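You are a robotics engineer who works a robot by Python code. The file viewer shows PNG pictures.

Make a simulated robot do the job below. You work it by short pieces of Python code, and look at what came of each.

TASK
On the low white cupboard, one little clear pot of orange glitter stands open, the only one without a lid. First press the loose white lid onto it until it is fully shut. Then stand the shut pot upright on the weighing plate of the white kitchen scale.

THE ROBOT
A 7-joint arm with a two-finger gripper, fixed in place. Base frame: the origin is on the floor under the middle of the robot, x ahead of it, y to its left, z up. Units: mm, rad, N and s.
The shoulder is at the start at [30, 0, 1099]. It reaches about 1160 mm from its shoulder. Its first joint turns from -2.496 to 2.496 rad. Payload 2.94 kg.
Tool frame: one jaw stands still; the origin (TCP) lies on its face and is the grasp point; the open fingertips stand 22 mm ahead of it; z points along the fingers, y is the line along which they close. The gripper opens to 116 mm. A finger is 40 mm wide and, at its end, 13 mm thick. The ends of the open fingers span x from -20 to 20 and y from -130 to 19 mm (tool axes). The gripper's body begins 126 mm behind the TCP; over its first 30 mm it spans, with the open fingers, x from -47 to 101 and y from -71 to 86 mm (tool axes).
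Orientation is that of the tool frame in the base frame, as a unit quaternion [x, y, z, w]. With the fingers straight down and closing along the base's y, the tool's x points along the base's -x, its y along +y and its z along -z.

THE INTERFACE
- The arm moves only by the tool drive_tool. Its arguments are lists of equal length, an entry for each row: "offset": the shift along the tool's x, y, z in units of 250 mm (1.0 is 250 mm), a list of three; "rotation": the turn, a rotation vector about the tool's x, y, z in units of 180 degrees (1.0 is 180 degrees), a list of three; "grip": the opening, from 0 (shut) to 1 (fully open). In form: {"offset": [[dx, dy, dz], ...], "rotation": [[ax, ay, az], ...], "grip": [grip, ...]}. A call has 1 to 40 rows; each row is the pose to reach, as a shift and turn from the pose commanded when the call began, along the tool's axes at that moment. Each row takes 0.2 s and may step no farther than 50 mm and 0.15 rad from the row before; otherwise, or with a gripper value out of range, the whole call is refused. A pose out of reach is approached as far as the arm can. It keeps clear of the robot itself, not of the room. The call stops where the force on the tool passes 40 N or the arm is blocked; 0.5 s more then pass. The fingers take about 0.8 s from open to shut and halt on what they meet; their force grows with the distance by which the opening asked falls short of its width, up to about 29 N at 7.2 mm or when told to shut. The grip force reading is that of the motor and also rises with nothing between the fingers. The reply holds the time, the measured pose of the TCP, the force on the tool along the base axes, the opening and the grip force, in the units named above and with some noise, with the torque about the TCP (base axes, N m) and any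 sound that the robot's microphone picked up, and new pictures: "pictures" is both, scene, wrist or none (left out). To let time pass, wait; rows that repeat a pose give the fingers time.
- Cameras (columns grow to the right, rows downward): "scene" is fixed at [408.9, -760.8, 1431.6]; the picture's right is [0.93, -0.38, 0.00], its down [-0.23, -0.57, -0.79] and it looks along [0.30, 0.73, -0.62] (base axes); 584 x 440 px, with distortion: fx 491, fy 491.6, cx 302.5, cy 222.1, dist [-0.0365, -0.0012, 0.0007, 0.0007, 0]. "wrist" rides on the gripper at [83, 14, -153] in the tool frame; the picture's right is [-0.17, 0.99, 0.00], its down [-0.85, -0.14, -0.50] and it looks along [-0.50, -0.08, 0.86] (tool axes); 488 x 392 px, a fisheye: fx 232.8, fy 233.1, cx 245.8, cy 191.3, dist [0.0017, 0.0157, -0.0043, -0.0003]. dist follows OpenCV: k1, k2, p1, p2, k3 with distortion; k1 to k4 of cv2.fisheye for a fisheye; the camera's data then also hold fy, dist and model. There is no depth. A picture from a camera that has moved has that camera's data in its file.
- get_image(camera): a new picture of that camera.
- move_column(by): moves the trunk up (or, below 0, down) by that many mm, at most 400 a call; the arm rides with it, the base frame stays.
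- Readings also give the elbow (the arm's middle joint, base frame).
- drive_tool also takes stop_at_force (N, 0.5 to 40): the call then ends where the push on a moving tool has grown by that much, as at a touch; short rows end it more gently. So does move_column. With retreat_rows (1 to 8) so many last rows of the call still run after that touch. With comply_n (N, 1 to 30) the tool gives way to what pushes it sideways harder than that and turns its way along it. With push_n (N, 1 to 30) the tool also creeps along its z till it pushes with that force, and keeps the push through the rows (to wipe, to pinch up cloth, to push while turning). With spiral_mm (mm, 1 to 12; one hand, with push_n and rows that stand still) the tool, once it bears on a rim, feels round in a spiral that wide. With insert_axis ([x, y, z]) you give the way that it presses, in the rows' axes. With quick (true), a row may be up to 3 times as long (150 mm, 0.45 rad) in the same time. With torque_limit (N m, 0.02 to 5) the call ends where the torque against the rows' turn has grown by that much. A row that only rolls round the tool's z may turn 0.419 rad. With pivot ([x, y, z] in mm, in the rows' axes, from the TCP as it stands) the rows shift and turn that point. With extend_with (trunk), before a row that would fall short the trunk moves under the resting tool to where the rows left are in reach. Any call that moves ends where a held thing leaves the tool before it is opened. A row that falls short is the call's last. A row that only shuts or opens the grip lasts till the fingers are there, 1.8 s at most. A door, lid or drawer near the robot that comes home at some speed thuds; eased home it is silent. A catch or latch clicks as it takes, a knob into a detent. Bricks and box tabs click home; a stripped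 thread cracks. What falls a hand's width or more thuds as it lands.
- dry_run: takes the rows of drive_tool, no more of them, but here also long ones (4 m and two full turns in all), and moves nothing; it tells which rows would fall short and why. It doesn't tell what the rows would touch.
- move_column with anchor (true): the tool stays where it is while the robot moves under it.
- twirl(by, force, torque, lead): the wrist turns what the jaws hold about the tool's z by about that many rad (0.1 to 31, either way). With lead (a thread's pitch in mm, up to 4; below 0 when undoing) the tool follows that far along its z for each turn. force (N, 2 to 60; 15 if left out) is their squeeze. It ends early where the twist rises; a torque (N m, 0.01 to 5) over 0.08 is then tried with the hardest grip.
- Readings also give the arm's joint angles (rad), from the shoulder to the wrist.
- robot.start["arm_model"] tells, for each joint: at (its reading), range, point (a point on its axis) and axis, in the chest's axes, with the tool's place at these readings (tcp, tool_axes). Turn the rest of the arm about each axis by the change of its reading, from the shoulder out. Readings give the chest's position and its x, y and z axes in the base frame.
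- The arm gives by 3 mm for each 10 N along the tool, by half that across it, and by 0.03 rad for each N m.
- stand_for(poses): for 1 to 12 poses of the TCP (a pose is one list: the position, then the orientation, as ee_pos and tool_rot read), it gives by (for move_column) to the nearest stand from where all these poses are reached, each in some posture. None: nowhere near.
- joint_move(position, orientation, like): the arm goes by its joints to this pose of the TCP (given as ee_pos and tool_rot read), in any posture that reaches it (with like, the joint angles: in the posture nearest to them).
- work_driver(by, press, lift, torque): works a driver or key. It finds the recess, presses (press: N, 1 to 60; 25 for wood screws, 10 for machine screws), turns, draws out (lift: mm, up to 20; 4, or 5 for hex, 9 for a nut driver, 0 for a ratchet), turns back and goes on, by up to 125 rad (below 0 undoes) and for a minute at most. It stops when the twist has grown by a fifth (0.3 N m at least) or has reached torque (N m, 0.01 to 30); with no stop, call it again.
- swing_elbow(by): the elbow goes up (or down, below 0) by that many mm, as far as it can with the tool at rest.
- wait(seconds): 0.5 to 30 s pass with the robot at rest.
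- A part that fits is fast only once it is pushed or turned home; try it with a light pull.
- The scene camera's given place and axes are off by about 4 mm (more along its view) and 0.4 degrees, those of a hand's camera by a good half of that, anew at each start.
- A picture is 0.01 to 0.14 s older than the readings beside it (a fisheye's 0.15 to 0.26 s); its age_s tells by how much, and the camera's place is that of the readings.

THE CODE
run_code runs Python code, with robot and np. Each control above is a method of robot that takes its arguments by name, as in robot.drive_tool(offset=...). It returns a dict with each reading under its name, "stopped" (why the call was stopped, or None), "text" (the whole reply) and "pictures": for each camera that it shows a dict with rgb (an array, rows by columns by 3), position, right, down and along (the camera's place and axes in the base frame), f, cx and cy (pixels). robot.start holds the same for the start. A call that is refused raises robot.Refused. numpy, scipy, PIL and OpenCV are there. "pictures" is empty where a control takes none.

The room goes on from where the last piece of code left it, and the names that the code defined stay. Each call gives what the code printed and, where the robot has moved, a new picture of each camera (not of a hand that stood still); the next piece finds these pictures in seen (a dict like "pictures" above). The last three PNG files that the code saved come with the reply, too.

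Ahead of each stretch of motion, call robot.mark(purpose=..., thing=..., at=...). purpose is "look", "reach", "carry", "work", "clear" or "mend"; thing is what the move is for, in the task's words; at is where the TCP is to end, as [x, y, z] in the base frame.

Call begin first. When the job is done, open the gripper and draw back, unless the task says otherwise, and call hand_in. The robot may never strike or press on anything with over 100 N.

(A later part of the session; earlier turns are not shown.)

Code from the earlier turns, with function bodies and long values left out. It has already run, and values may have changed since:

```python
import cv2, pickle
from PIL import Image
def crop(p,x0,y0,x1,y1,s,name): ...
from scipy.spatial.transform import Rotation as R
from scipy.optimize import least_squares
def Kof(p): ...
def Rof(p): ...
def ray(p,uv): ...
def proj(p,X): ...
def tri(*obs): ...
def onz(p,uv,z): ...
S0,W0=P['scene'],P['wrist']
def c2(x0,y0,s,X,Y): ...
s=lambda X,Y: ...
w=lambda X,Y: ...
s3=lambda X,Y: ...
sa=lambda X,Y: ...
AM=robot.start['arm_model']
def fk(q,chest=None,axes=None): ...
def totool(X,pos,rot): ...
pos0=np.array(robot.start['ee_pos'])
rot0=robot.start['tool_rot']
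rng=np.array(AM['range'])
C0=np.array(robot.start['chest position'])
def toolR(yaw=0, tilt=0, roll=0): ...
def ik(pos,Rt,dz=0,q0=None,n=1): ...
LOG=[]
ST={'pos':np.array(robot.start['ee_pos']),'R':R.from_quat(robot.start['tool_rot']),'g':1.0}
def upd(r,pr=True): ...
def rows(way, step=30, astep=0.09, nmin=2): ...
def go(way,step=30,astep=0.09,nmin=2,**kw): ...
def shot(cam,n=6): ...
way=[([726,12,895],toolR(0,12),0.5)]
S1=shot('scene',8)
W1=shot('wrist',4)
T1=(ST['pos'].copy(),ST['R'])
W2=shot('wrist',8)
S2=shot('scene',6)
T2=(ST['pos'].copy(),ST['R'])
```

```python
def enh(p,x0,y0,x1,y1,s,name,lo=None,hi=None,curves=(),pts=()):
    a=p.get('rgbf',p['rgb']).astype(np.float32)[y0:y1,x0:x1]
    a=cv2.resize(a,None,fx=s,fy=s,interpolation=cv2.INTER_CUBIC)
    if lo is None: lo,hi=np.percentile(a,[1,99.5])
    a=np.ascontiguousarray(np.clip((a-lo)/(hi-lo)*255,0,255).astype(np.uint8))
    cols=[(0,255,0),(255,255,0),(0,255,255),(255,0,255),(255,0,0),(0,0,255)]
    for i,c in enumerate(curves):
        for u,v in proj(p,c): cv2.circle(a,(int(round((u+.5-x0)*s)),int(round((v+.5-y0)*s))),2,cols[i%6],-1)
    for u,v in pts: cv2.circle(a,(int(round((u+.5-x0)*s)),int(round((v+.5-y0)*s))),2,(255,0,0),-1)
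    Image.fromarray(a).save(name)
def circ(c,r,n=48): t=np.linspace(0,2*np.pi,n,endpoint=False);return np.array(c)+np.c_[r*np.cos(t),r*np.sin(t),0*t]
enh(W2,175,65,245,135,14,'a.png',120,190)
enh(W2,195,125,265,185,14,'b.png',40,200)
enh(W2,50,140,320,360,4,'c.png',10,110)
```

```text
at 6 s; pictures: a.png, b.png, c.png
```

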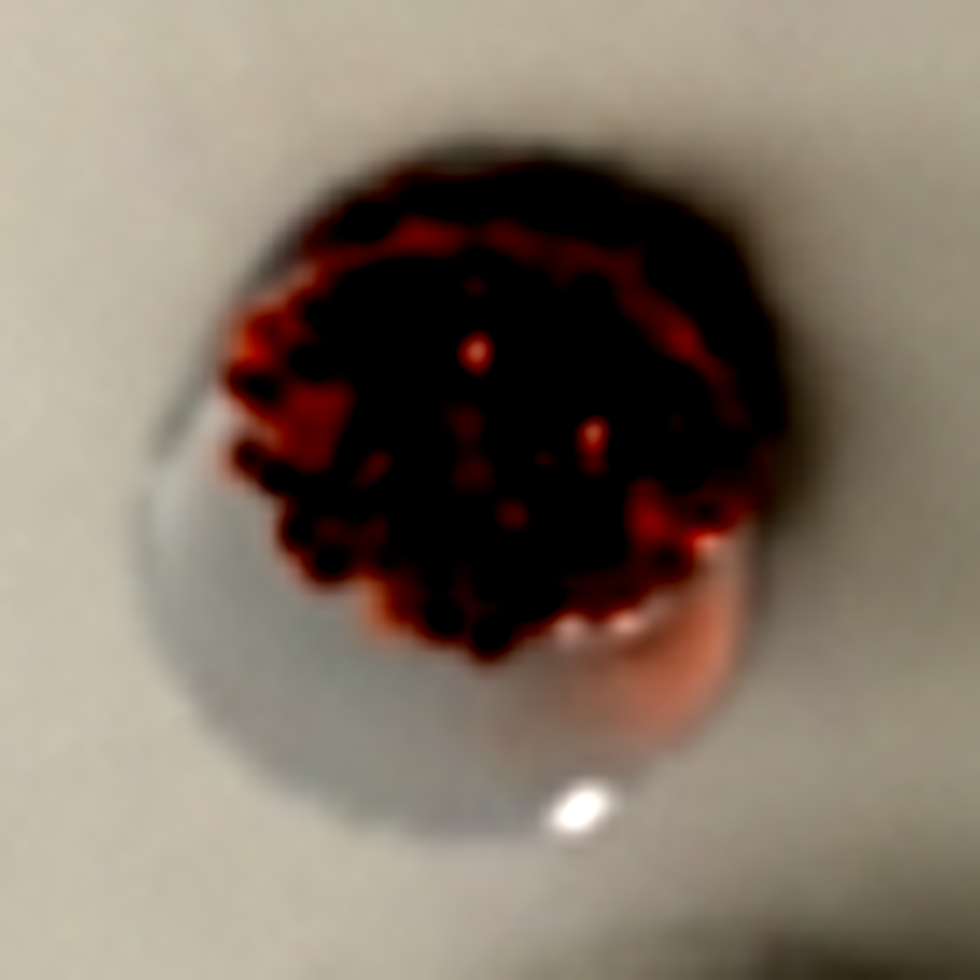

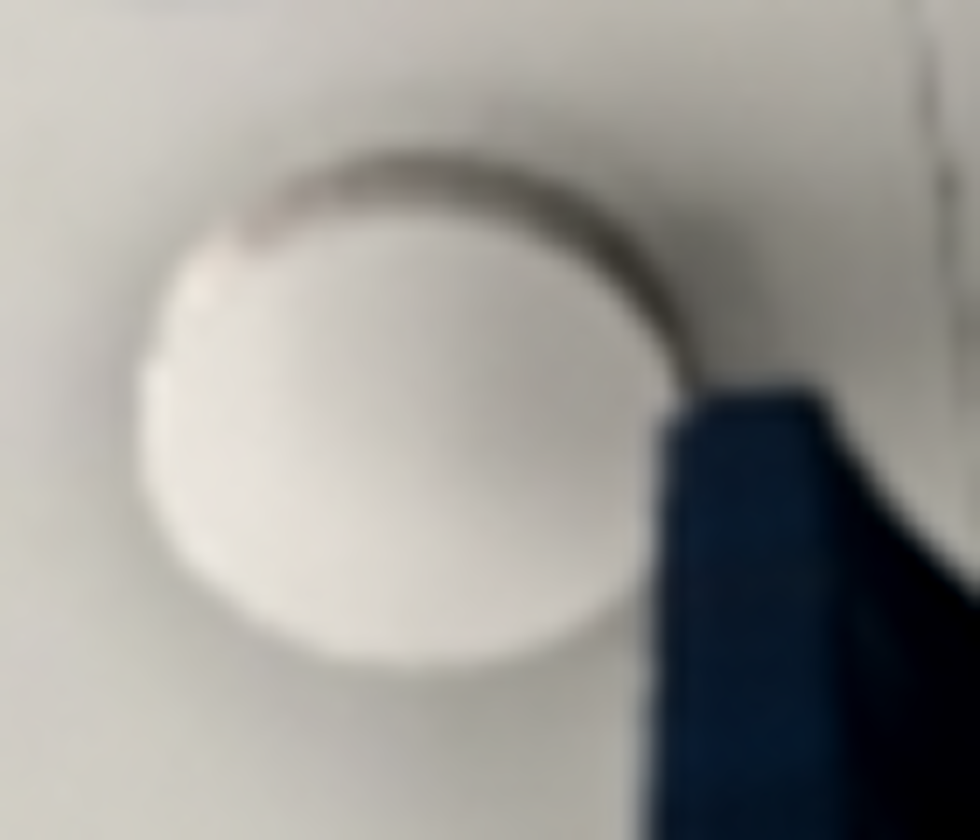

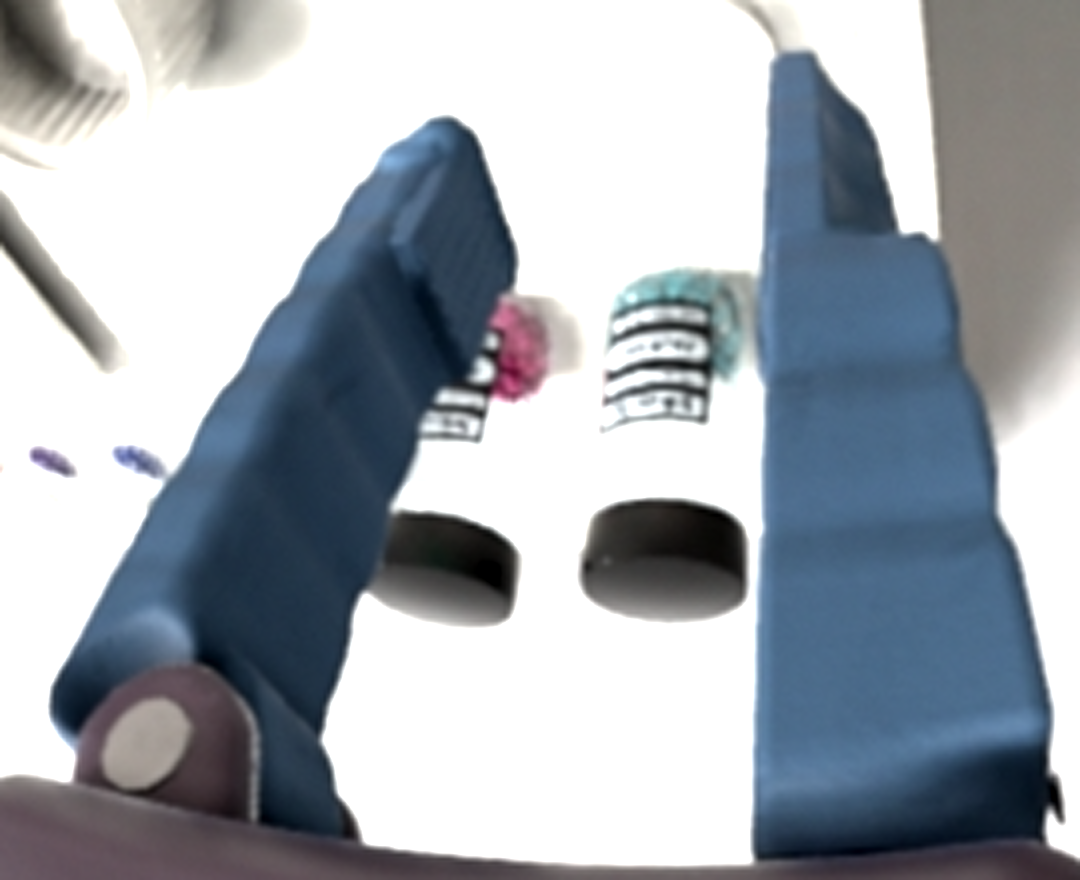

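```python
def fitc(p,uvs,z):
    X=np.array([onz(p,u,z) for u in uvs])[:,:2]
    s_=least_squares(lambda c:np.linalg.norm(X-c[:2],axis=1)-c[2],np.r_[X.mean(0),20]);return s_.x,np.abs(s_.fun).max()
lidW2=[c2(195,125,14,*q) for q in [(137,420),(150,500),(200,580),(300,645),(420,670),(530,650),(630,575),(660,360),(590,270),(500,222),(420,208),(330,220),(250,260)]]
lidbW2=[c2(195,125,14,*q) for q in [(250,205),(330,162),(420,148),(520,165),(600,212),(660,285),(700,370)]]
rimW2=[c2(175,65,14,*q) for q in [(133,530),(150,630),(210,730),(300,802),(390,835),(470,842),(670,760),(735,670),(765,570),(640,270),(470,218),(330,245),(230,325),(160,430)]]
for z in (800,805,810): print('lid',z,fitc(W2,lidW2,z))
for z in (790,795,800): print('lidb',z,fitc(W2,lidbW2,z))
for z in (820,825,830,835): print('rim',z,fitc(W2,rimW2,z))
sb=lambda X,Y:c2(270,195,14,X,Y)
lidS=[sb(*q) for q in [(620,280),(650,225),(750,195),(850,225),(888,280),(850,335),(755,365),(660,340)]]
for z in (800,805,810): print('lidS',z,fitc(S1,lidS,z))
def tray(p,T,uv):
    o,d=ray(p,uv);return T[1].inv().apply(o-T[0]),T[1].inv().apply(d)
wc=lambda X,Y:c2(50,140,4,X,Y)
for nm,uv in [('fix tip in',(771,55)),('fix tip out',(815,53)),('fix step in',(765,235)),('fix base in',(756,800)),('mov tip',(445,117)),('mov pad near tip',(462,125)),('mov pad near base',(408,262)),('mov pad far tip',(516,260)),('mov pad far base',(470,375))]:
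    o,d=tray(W2,T2,wc(*uv));print(nm,[o+d*(x-o[0])/d[0] for x in (20,16,-20)])
print(o)
def tp(T,X): return T[0]+T[1].apply(X)
fp=lambda T,y:tp(T,[[x,y,22] for x in (-20,0,20)]+[[x,y,z] for x in(-20,20) for z in (0,-20,-40)])
enh(S2,290,160,345,225,15,'a.png',10,150,curves=[fp(T2,0),fp(T2,-57.5),fp(T2,-70)])
enh(S1,195,90,255,150,15,'b.png',10,150,curves=[fp(T1,0),fp(T1,-116)])
enh(S1,275,200,340,240,15,'c.png',100,175,curves=[circ([691,-14,795],19,24),circ([691,-14,827],19,24),circ([759,-14.5,805],20.3,24),circ([759,-14.5,795],20.3,24)])
```

```text
lid 800 (array([765.83, -13.88,  21.85]), np.float64(0.5225351562868994))
lid 805 (array([762.6 , -12.96,  21.35]), np.float64(0.510472941220165))
lid 810 (array([759.38, -12.04,  20.85]), np.float64(0.4984107249348426))
lidb 790 (array([766.64, -13.46,  22.41]), np.float64(0.5940554173749355))
lidb 795 (array([763.54, -12.59,  21.92]), np.float64(0.5809473985251685))
lidb 800 (array([760.44, -11.72,  21.42]), np.float64(0.5678393761343905))
rim 820 (array([693.77, -13.03,  20.82]), np.float64(0.9397924433393676))
rim 825 (array([692.05, -12.03,  20.29]), np.float64(0.9158913178352357))
rim 830 (array([690.33, -11.04,  19.76]), np.float64(0.8919901878340006))
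rim 835 (array([688.61, -10.04,  19.23]), np.float64(0.8680890535463526))
lidS 800 (array([762.6 ,  -7.72,  20.63]), np.float64(0.6845362470961227))
lidS 805 (array([759.8 , -13.68,  20.47]), np.float64(0.6791171862884688))
lidS 810 (array([757.  , -19.65,  20.31]), np.float64(0.673698119517276))
fix tip in [array([20.  , -0.23, 16.77]), array([16.  , -1.08, 27.45]), array([-20.  ,  -8.76, 123.59])]
fix tip out [array([20.  ,  8.26, 14.2 ]), array([16.  ,  7.95, 24.72]), array([-20.  ,   5.13, 119.39])]
fix step in [array([ 20.  ,  -0.07, -48.43]), array([ 16.  ,  -0.91, -41.9 ]), array([-20.  ,  -8.5 ,  16.94])]
fix base in [array([  20.  ,    0.59, -123.56]), array([  16.  ,   -0.21, -121.79]), array([ -20.  ,   -7.42, -105.93])]
mov tip [array([ 20.  , -67.86,  14.28]), array([ 16.  , -73.02,  24.8 ]), array([ -20.  , -119.39,  119.51])]
mov pad near tip [array([ 20.  , -61.86,   8.12]), array([ 16.  , -66.63,  18.25]), array([ -20.  , -109.57,  109.44])]
mov pad near base [array([ 20.  , -54.48, -42.15]), array([ 16.  , -58.78, -35.21]), array([-20.  , -97.49,  27.22])]
mov pad far tip [array([ 20.  , -35.55, -45.9 ]), array([ 16.  , -38.65, -39.2 ]), array([-20.  , -66.53,  21.1 ])]
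mov pad far base [array([ 20.  , -35.24, -70.73]), array([ 16.  , -38.32, -65.61]), array([-20.  , -66.03, -19.53])]
[  82.93   13.2  -151.29]
at 6 s; pictures: a.png, b.png, c.png
```

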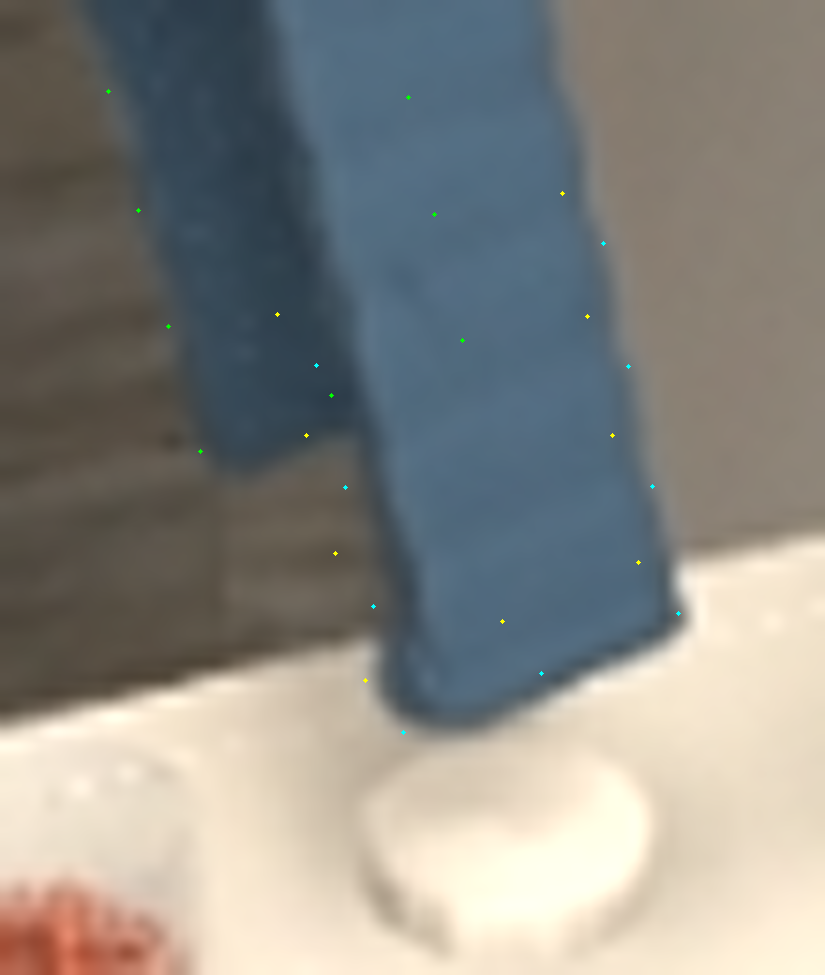

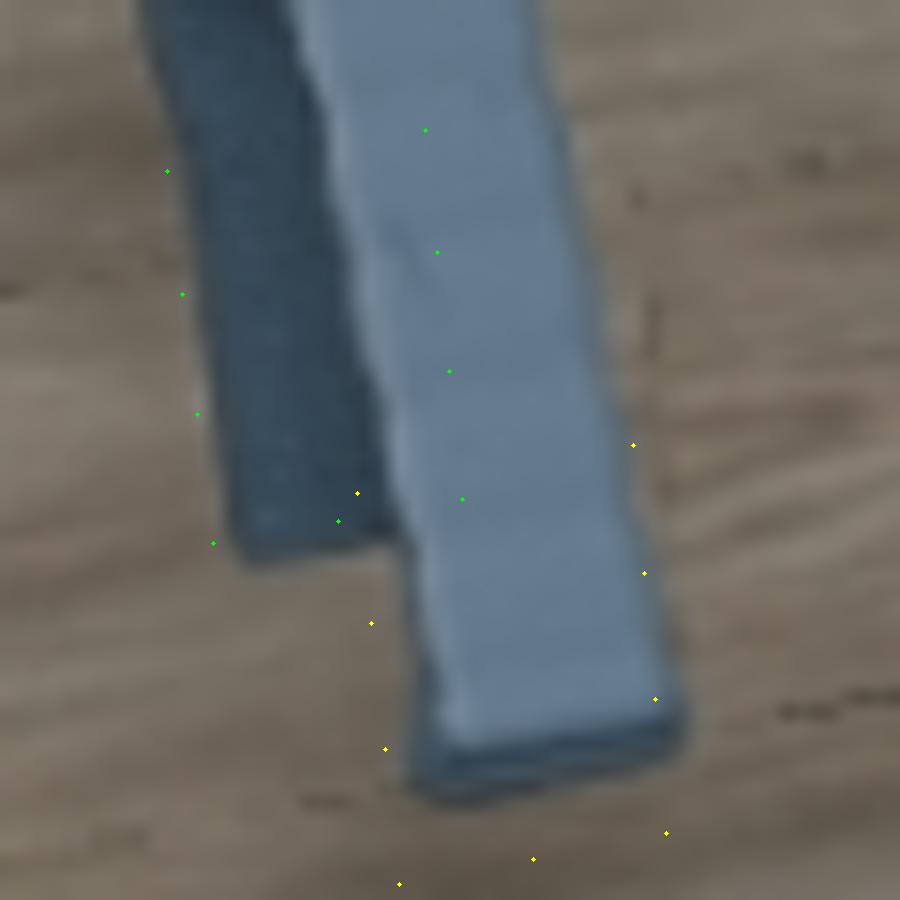

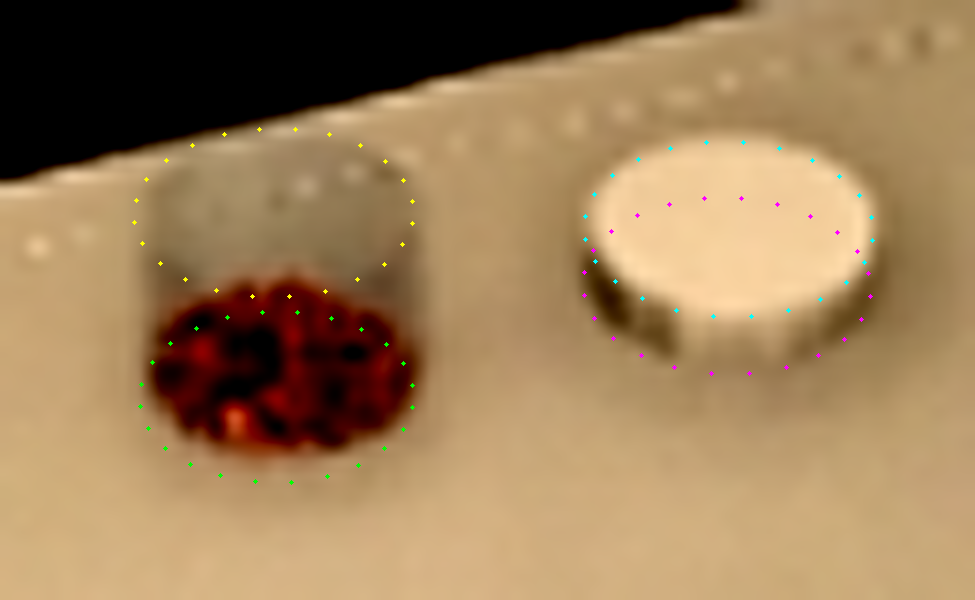

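```python
np.set_printoptions(precision=4,suppress=True)
for i in range(3):
    g=robot.get_image(camera='wrist');print(g.keys(),g['text']);p=g['pictures']['wrist'];print(p['position'],p['along'])
print(seen['wrist']['position'])
for W,T in((W0,(pos0,R.from_quat(rot0))),(W1,T1),(W2,T2)):
    print(T[1].inv().apply(W['position']-T[0]),(T[1].inv()*R.from_matrix(Rof(W))).as_rotvec())
np.set_printoptions(precision=2,suppress=True)
```

```text
dict_keys(['stopped', 'text', 'taken', 'pictures']) taken
[ 626.1   26.1 1016.6] [ 0.6684 -0.0826 -0.7392]
dict_keys(['stopped', 'text', 'taken', 'pictures']) taken
[ 626.1   26.1 1016.6] [ 0.6684 -0.0826 -0.7392]
dict_keys(['stopped', 'text', 'taken', 'pictures']) taken
[ 626.1   26.1 1016.6] [ 0.6684 -0.0826 -0.7392]
[ 626.1   26.1 1016.6]
[  83.0343   15.3343 -151.6343] [-0.3859 -0.4566  1.6897]
[  84.1351   14.4295 -151.2941] [-0.3887 -0.4583  1.6891]
[  82.9338   13.1971 -151.2943] [-0.3868 -0.4583  1.691 ]
at 6 s; pictures: none, as the robot has not moved
```

```python
RG=toolR(0,12)
CMD={'pos':np.array([738,12,885.]),'R':RG}
def gor(way,**kw):
    # rows counted from the commanded pose, so that reading noise does not enter
    ST['pos']=CMD['pos'].copy();ST['R']=CMD['R'];r=go(way,**kw)
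    CMD['pos']=np.array(way[-1][0],float);CMD['R']=way[-1][1]
    return r
robot.mark(purpose='reach',thing='loose white lid',at=[766,10,822])
r=gor([([765,10.5,838],RG,0.5)],step=20)
W3=shot('wrist',8);S3=shot('scene',6);T3=(ST['pos'].copy(),ST['R'])
print(W3['position'],W3['position']-W2['position'],(R.from_matrix(Rof(W3))*R.from_matrix(Rof(W2)).inv()).as_rotvec()*1000)
enh(W3,155,35,245,125,11,'a.png',70,190)
enh(W3,175,115,265,195,11,'b.png',30,200)
enh(S3,270,170,360,245,11,'c.png',30,190)
```

```text
time: 6.8
ee_pos: [765.1, 12.2, 840.2]
tool_rot: [-0.002, 0.995, 0.0, 0.105]
wrist_force: [-0.7, 0.4, 0.4]
wrist_torque: [0.02, 0.0, 0.01]
grip_width: 57.5
grasp_force: 0.0
joint angles: [0.239, 0.393, -0.185, 0.161, 0.127, 0.363, 0.072]
elbow: [490.6, -2.1, 1232.4]
joints allow a turn about the tool's z of: [2.967, -3.142]
trunk travel left (down, up): [-127.0, 363.0]
chest position: [3.7, -0.8, 1034.1]
chest axes: [[1.0, 0.0, -0.0026], [0.0, 1.0, 0.0001], [0.0026, -0.0001, 1.0]]
[652.2  24.1 970.9] [ 26.1  -2.  -45.7] [0.69 4.35 0.92]
at 7 s; pictures: scene, wrist, a.png, b.png, c.png
```

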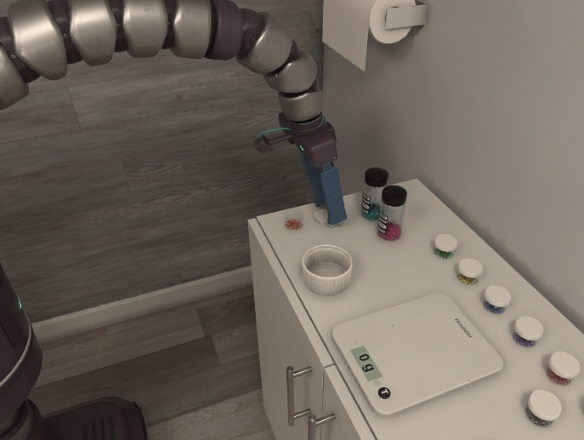

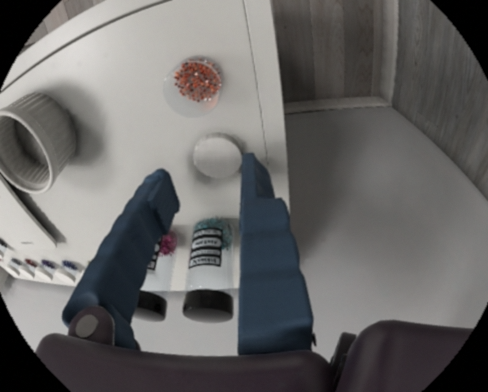

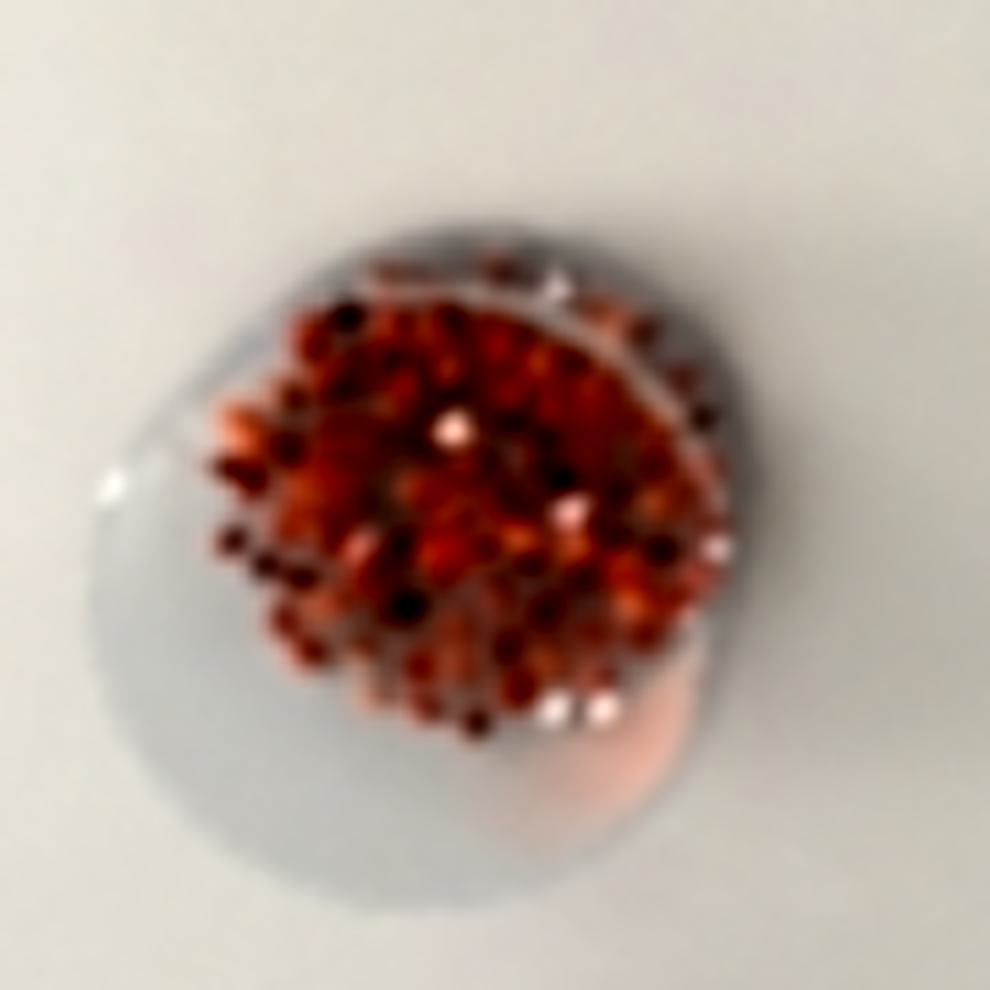

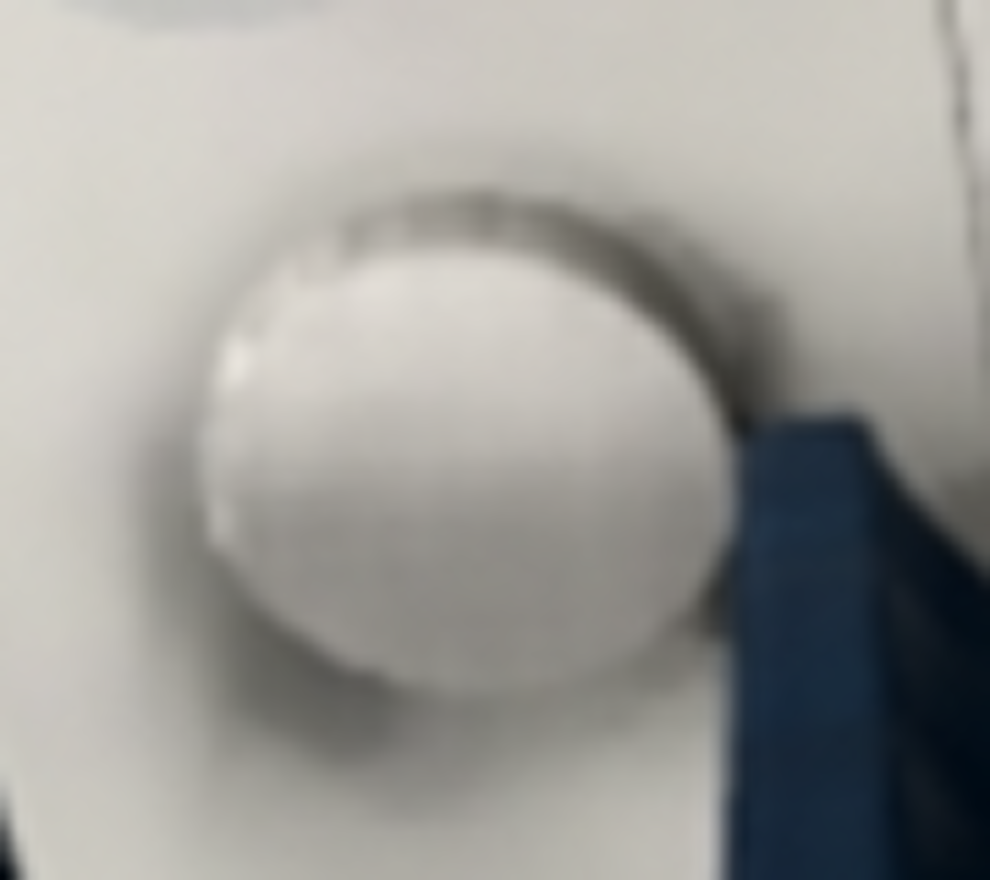

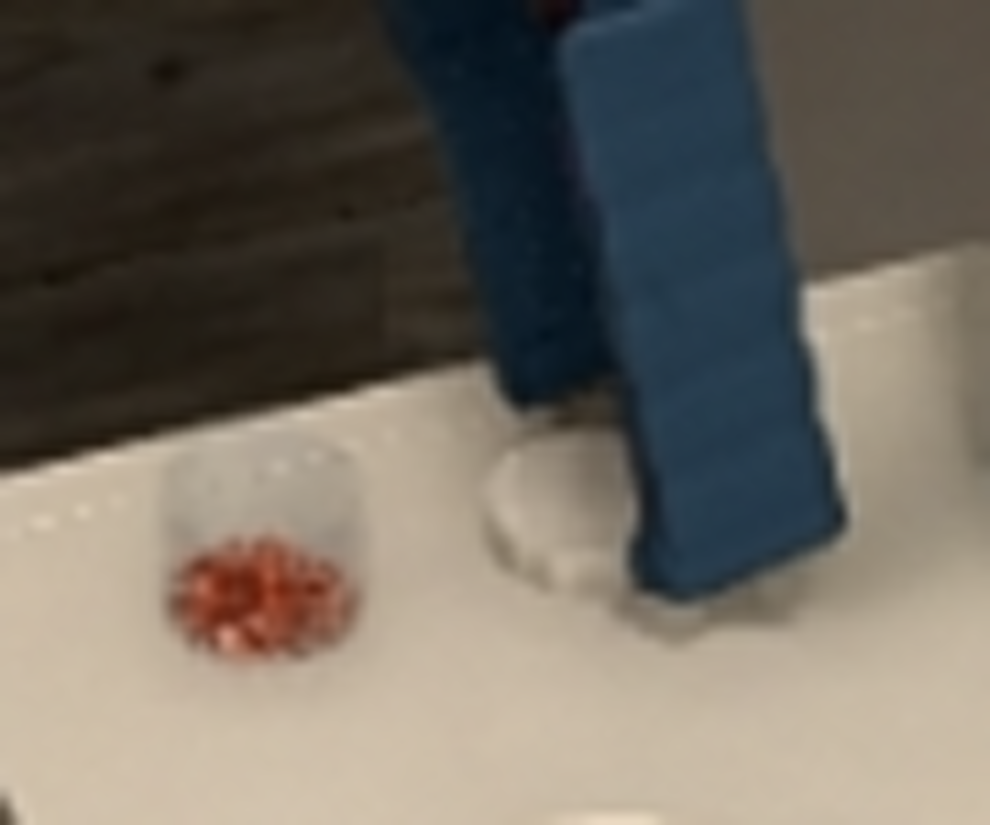

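```python
lidW3=[c2(175,115,11,*q) for q in [(198,450),(212,545),(260,610),(340,665),(420,690),(490,697),(600,675),(690,600),(735,500),(715,405),(650,315),(560,262),(450,243),(350,262),(270,305)]]
lidbW3=[c2(175,115,11,*q) for q in [(350,215),(470,190),(570,205),(650,250),(710,320)]]
rimW3=[c2(155,35,11,*q) for q in [(87,590),(105,710),(170,810),(270,882),(400,914),(520,893),(620,835),(690,740),(732,540),(680,410),(570,318),(450,285),(300,308),(190,385),(105,480)]]
botW3=[c2(155,35,11,*q) for q in [(330,275),(410,235),(490,222),(600,250),(700,335),(752,440),(755,540)]]
for z in (800,805,810): print('lid',z,fitc(W2,lidW2,z),fitc(W3,lidW3,z))
for z in (790,795,800): print('lidb',z,fitc(W2,lidbW2,z),fitc(W3,lidbW3,z))
for z in (820,825,830,835): print('rim',z,fitc(W2,rimW2,z),fitc(W3,rimW3,z))
for z in (790,795,800): print('potb',z,fitc(W3,botW3,z))
for a,b in [((477,351),(453,430)),((594,437),(570,512)),((625,624),(603,708)),((570,629),(555,709)),((488,640),(476,722))]:
    print('sparkle',tri((W2,c2(175,65,14,*a)),(W3,c2(155,35,11,*b))))
o,d=ray(W3,wc(771,55));print([o+d*t for t in (180,185,190)])
```

```text
lid 800 (array([765.83, -13.88,  21.85]), np.float64(0.5225351562868994)) (array([762.06, -13.81,  21.83]), np.float64(0.4852102596212333))
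lid 805 (array([762.6 , -12.96,  21.35]), np.float64(0.510472941220165)) (array([758.85, -12.7 ,  21.19]), np.float64(0.4710145234189973))
lid 810 (array([759.38, -12.04,  20.85]), np.float64(0.4984107249348426)) (array([755.63, -11.59,  20.55]), np.float64(0.45681878550083965))
lidb 790 (array([766.64, -13.46,  22.41]), np.float64(0.5940554173749355)) (array([762.15, -13.28,  21.41]), np.float64(0.08156424743448554))
lidb 795 (array([763.54, -12.59,  21.92]), np.float64(0.5809473985251685)) (array([759.11, -12.24,  20.82]), np.float64(0.07930984490332094))
lidb 800 (array([760.44, -11.72,  21.42]), np.float64(0.5678393761343905)) (array([756.07, -11.21,  20.23]), np.float64(0.0770554448287335))
rim 820 (array([693.77, -13.03,  20.82]), np.float64(0.9397924433393676)) (array([691.74, -13.58,  20.19]), np.float64(0.9358995969056814))
rim 825 (array([692.05, -12.03,  20.29]), np.float64(0.9158913178352357)) (array([690.43, -12.33,  19.53]), np.float64(0.9048890077007954))
rim 830 (array([690.33, -11.04,  19.76]), np.float64(0.8919901878340006)) (array([689.12, -11.08,  18.86]), np.float64(0.8738784154413963))
rim 835 (array([688.61, -10.04,  19.23]), np.float64(0.8680890535463526)) (array([687.81,  -9.83,  18.19]), np.float64(0.8428678286882132))
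potb 790 (array([692.21, -13.44,  19.57]), np.float64(0.31888907786679965))
potb 795 (array([691.11, -12.41,  19.03]), np.float64(0.3100751104782482))
potb 800 (array([690.  , -11.37,  18.49]), np.float64(0.30126114956967953))
sparkle (array([681.64,  -8.36, 819.21]), [np.float64(0.27333087846730736), np.float64(0.2733308784671683)])
sparkle (array([686.52,  -1.48, 826.35]), [np.float64(0.24389018024824782), np.float64(0.24389018024832032)])
sparkle (array([697.64,  -1.75, 829.81]), [np.float64(0.2681391372825664), np.float64(0.26813913728248434)])
sparkle (array([698.03,  -5.22, 827.42]), [np.float64(0.5771274740154917), np.float64(0.5771274740155674)])
sparkle (array([699.53, -11.26, 822.3 ]), [np.float64(0.7088964772986891), np.float64(0.7088964772987694)])
[array([748.56,  11.03, 819.43]), array([751.24,  10.66, 815.22]), array([753.92,  10.3 , 811.01])]
at 7 s; pictures: none, as the robot has not moved
```

```python
def gray(p): 
    g=p.get('rgbf',p['rgb']).astype(np.float32).mean(2);return g
def norm(g):
    m=cv2.GaussianBlur(g,(0,0),6);s_=np.sqrt(cv2.GaussianBlur((g-m)**2,(0,0),6))+3
    return np.clip(128+50*(g-m)/s_,0,255).astype(np.uint8)
def handmask():
    m=np.zeros((392,488),np.uint8);cv2.circle(m,(245,191),255,255,-1)
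    cv2.fillPoly(m,[np.array([(230,145),(265,145),(300,195),(325,315),(488,305),(488,392),(0,392),(25,330),(50,300),(140,160),(200,150),(200,215),(165,260),(150,335),(228,340)])],0);return m
def match(A,B):
    a,b=norm(gray(A)),norm(gray(B));m=handmask()
    p0=cv2.goodFeaturesToTrack(a,800,0.02,5,mask=m)
    kw=dict(winSize=(15,15),maxLevel=4,criteria=(3,60,0.005))
    p1,st,_=cv2.calcOpticalFlowPyrLK(a,b,p0,None,**kw);pb,st2,_=cv2.calcOpticalFlowPyrLK(b,a,p1,None,**kw)
    ok=(st[:,0]==1)&(st2[:,0]==1)&(np.linalg.norm(pb-p0,axis=2)[:,0]<0.4)
    p0,p1=p0[ok,0],p1[ok,0];ok=np.array([0<=v<391 and 0<=u<487 and m[int(v),int(u)]>0 for u,v in p1]);return p0[ok],p1[ok]
a_,b_=match(W3,seen['wrist']);print('same pose shift',np.median(b_-a_,0),len(a_))
a_,b_=match(W2,W3);print(len(a_))
da=np.array([ray(W2,u)[1] for u in a_]);db=np.array([ray(W3,u)[1] for u in b_]);t0=W3['position']-W2['position']
def f(x):
    t=t0+x[3:];t=t/np.linalg.norm(t);d2=R.from_rotvec(x[:3]/1000).apply(db);n=np.cross(t,da);n/=np.linalg.norm(n,axis=1)[:,None]
    return np.r_[(n*d2).sum(1)*233,x[3:]*0.02]
print(np.median(np.abs(f(np.zeros(6)))))
s_=least_squares(f,np.zeros(6),loss='cauchy',f_scale=0.2);print(s_.x,np.median(np.abs(s_.fun)),np.sqrt(np.diag(np.linalg.inv(s_.jac.T@s_.jac)))*0.2)
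im=cv2.resize(W2['rgb'],None,fx=2,fy=2)
for u,v,e in zip(a_,b_,s_.fun): cv2.line(im,tuple((u*2).astype(int).tolist()),tuple((v*2).astype(int).tolist()),(0,255,0) if abs(e)<.4 else (255,0,0),1)
Image.fromarray(im).save('a.png')
```

```text
same pose shift [0. 0.] 347
166
0.5085738243092999
[-0.95  0.64  1.48  2.52  0.86  1.55] 0.1910378859993644 [0.57 0.83 0.55 5.73 0.28 8.84]
at 7 s; pictures: a.png
```

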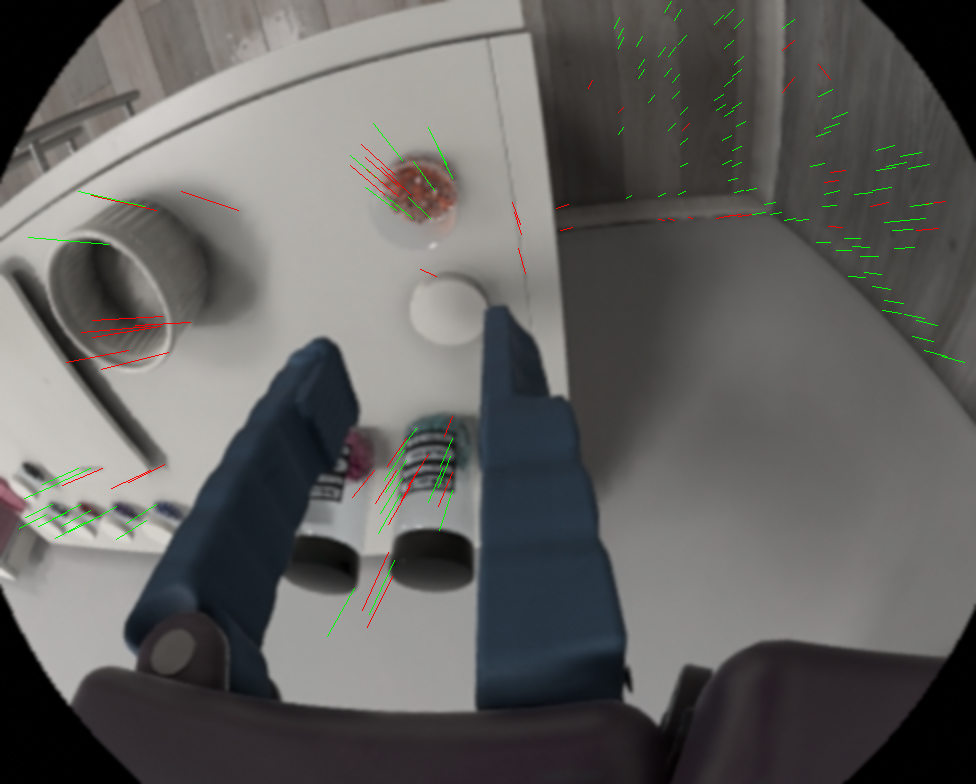

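```python
def rel(ds,g=None,**kw):
    # rows as base-frame shifts from the commanded pose
    ds=np.atleast_2d(np.array(ds,float));n=len(ds);g=ST['g'] if g is None else g
    gs=list(g) if np.ndim(g) else [g]*n
    r=robot.drive_tool(offset=(CMD['R'].inv().apply(ds)/250).tolist(),rotation=[[0,0,0]]*n,grip=gs,**kw)
    ST['g']=gs[-1];upd(r)
    CMD['pos']=CMD['pos']+ds[-1] if r['stopped'] is None and 'push_n' not in kw else ST['pos'].copy()
    return r
zs=[-5,-9,-12,-14]+list(range(-15,-25,-1))+[-22]
r=rel([[0,0,z] for z in zs],stop_at_force=3,retreat_rows=1)
W4=shot('wrist',8);S4=shot('scene',6);T4=(ST['pos'].copy(),ST['R'])
print(W4['position'])
enh(W4,130,50,290,230,6,'a.png',20,200)
enh(S4,270,170,360,245,11,'c.png',30,190)
```

```text
time: 8.8
ee_pos: [765.0, 11.1, 832.6]
tool_rot: [-0.001, 0.994, 0.0, 0.106]
wrist_force: [-0.4, -0.5, 0.2]
wrist_torque: [-0.01, 0.0, 0.01]
grip_width: 57.5
grasp_force: 0.1
joint angles: [0.241, 0.396, -0.187, 0.162, 0.127, 0.356, 0.07]
elbow: [491.9, -2.4, 1229.9]
joints allow a turn about the tool's z of: [2.967, -3.142]
a touch in row 4; it went on from row 15
trunk travel left (down, up): [-129.0, 361.0]
chest position: [3.5, -0.8, 1034.1]
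chest axes: [[1.0, 0.0, -0.0024], [0.0, 1.0, 0.0001], [0.0024, -0.0001, 1.0]]
[650.6  24.  964.6]
at 9 s; pictures: scene, wrist, a.png, c.png
```

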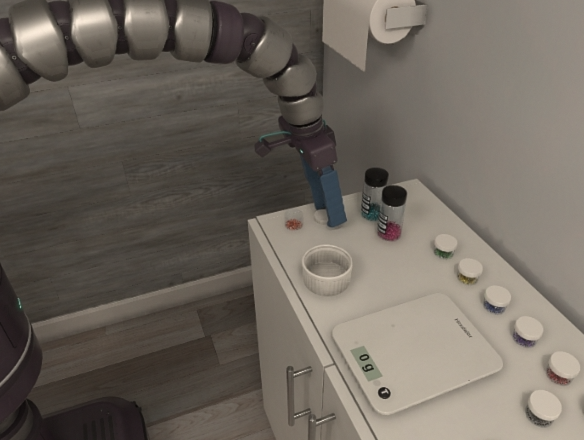

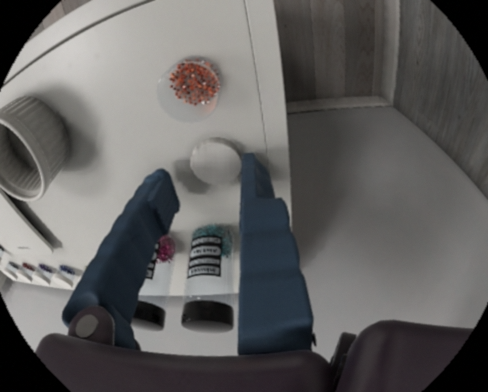

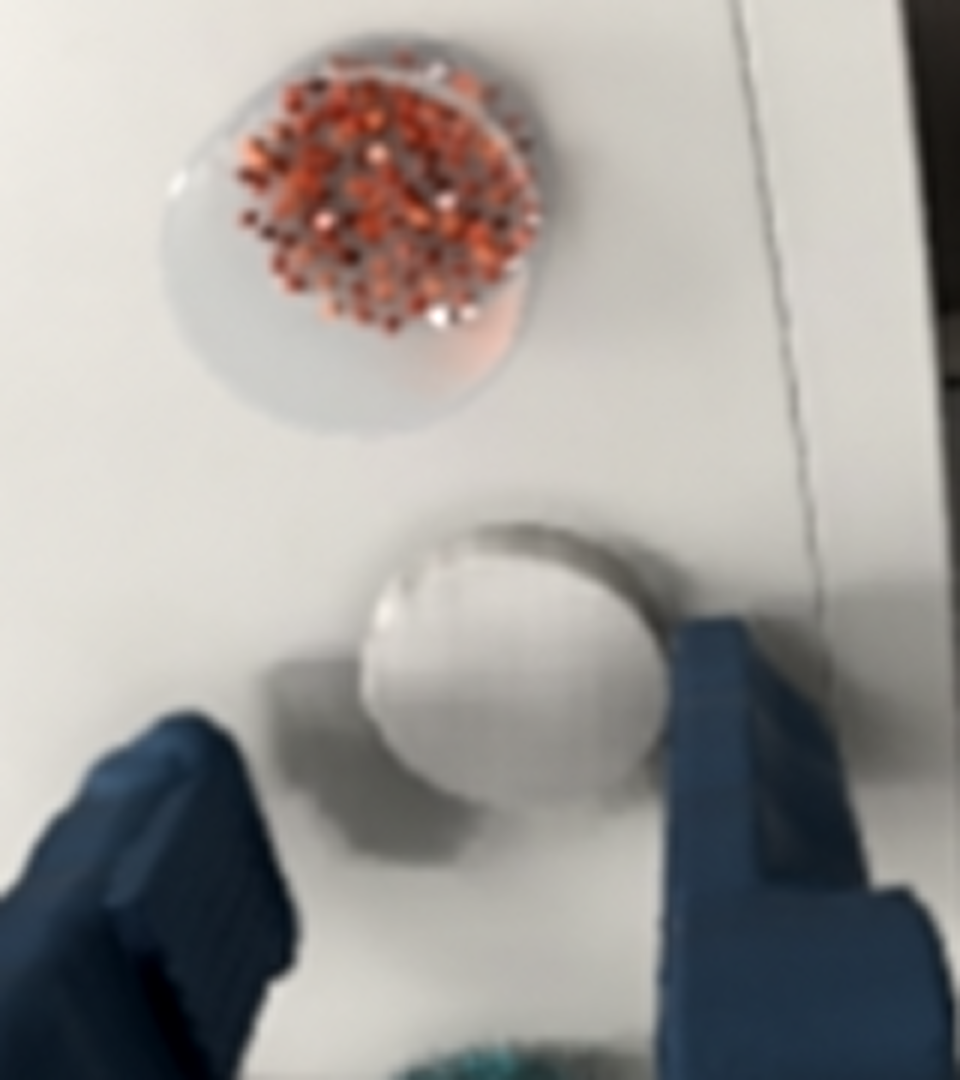

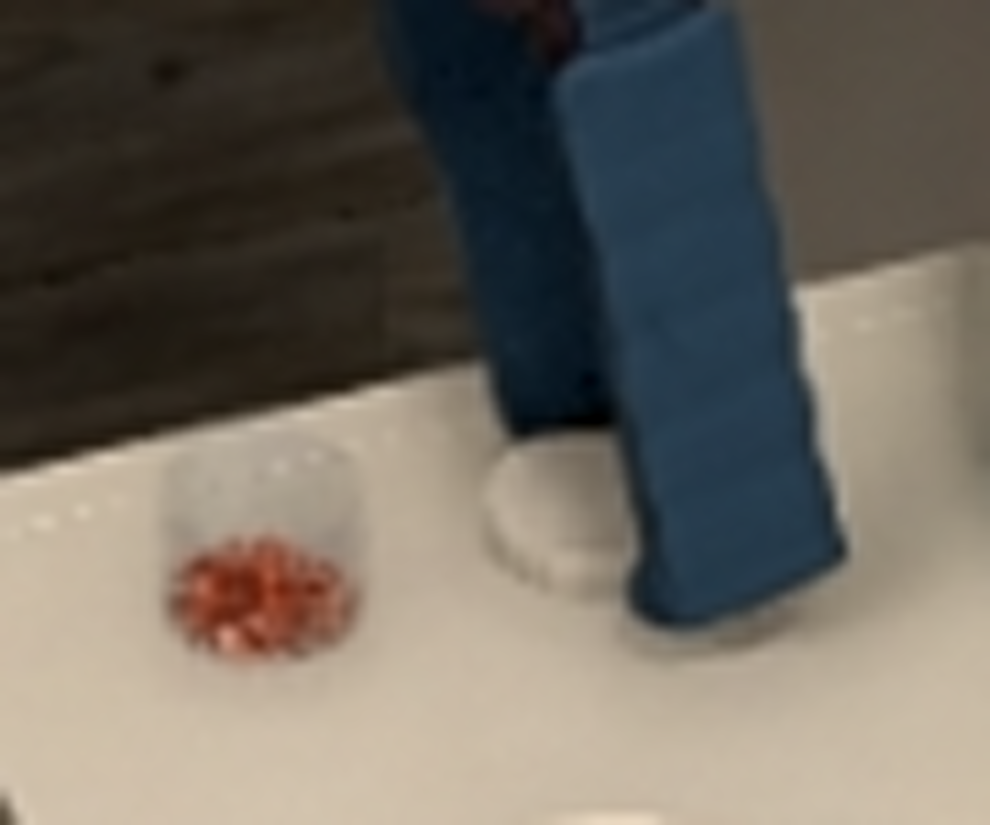

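```python
from scipy.ndimage import map_coordinates,gaussian_filter1d
def moved(p,x):
    q=dict(p);Rm=R.from_rotvec(np.array(x[3:6])/1000).as_matrix()@Rof(p);q['position']=p['position']+x[:3];q['right'],q['down'],q['along']=Rm.T;return q
def rays(p,uv):
    a=np.array(uv,float)[None]
    n=(cv2.fisheye.undistortPoints(a,Kof(p),np.array(p['dist'])) if p['model']=='fisheye' else cv2.undistortPoints(a,Kof(p),np.array(p['dist']))).reshape(-1,2)
    d=np.c_[n,np.ones(len(n))];return d/np.linalg.norm(d,axis=1)[:,None]
def edges(p,X,kind,rad=4,thr=4,mask=None):
    uv=proj(p,X);tg=np.gradient(uv,axis=0);tg/=np.linalg.norm(tg,axis=1)[:,None];n=np.c_[-tg[:,1],tg[:,0]]
    rgb=p.get('rgbf',p['rgb']).astype(float);g=rgb.mean(2);H,Wd=g.shape;ts=np.arange(-rad-2,rad+2.01,0.1);out=[]
    blue=cv2.dilate(((rgb[...,2]-rgb[...,0])>14).astype(np.uint8),np.ones((9,9)))
    for u,nn in zip(uv,n):
        if not(6<u[0]<Wd-7 and 6<u[1]<H-7) or blue[int(u[1]),int(u[0])]:continue
        if p['model']=='fisheye' and (np.hypot(u[0]-245,u[1]-191)>248 or u[1]>322):continue
        pr=map_coordinates(g,[u[1]+ts*nn[1],u[0]+ts*nn[0]],order=3)
        s_=np.abs(gaussian_filter1d(pr,5,order=1))*10 if kind=='e' else gaussian_filter1d(pr,7,order=2)*100
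        i=20+np.argmax(s_[20:-20])
        if s_[i]>thr and 20<i<len(ts)-21: out.append(u+ts[i]*nn)
    return np.array(out).reshape(-1,2)
M0=dict(h=795,psi=0,y1=45,y2=27,x3=626,x4=608,x5=1030,hd=0)
def lines(m):
    c,s_=np.cos(m['psi']/1000),np.sin(m['psi']/1000);ex=np.array([c,s_,0]);ey=np.array([-s_,c,0]);O=np.array([700,0,m['h']])
    Pn=lambda x,y,dz=0:O+(x-700)*ex+y*ey+[0,0,dz]
    return {'y1':(Pn(635,m['y1']),Pn(1020,m['y1']),'e'),'y2':(Pn(635,m['y2']),Pn(800,m['y2']),'v'),'x3':(Pn(m['x3'],35),Pn(m['x3'],-330),'v'),'x4':(Pn(m['x4'],35,m['hd']),Pn(m['x4'],-330,m['hd']),'e'),'x5':(Pn(m['x5'],35),Pn(m['x5'],-400),'e'),
            'v':(Pn(m['x5'],m['y1'],-20),Pn(m['x5'],m['y1'],-600),'e')}
V={'S':S1,'W0':W0,'W1':W1,'W2':W2,'W3':W3,'W4':W4}
def getE(p,m,rad):
    E={}
    for k,(a,b,kind) in lines(m).items():
        if k=='v':continue
        E[k]=edges(p,np.linspace(a,b,50),kind,rad,3)
    return E
E={k:getE(p,M0,5 if k in('W2','W3','W4') else 2.5) for k,p in V.items()}
for k in('S','W0','W1'):E[k].pop('y2')
def show(k,name,E=E):
    p=V[k];enh(p,0,0,p['rgb'].shape[1],p['rgb'].shape[0],2,name,0,220,pts=np.vstack(list(E[k].values())))
show('S','a.png');show('W4','b.png');show('W0','c.png')
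```

```text
at 9 s; pictures: a.png, b.png, c.png
```

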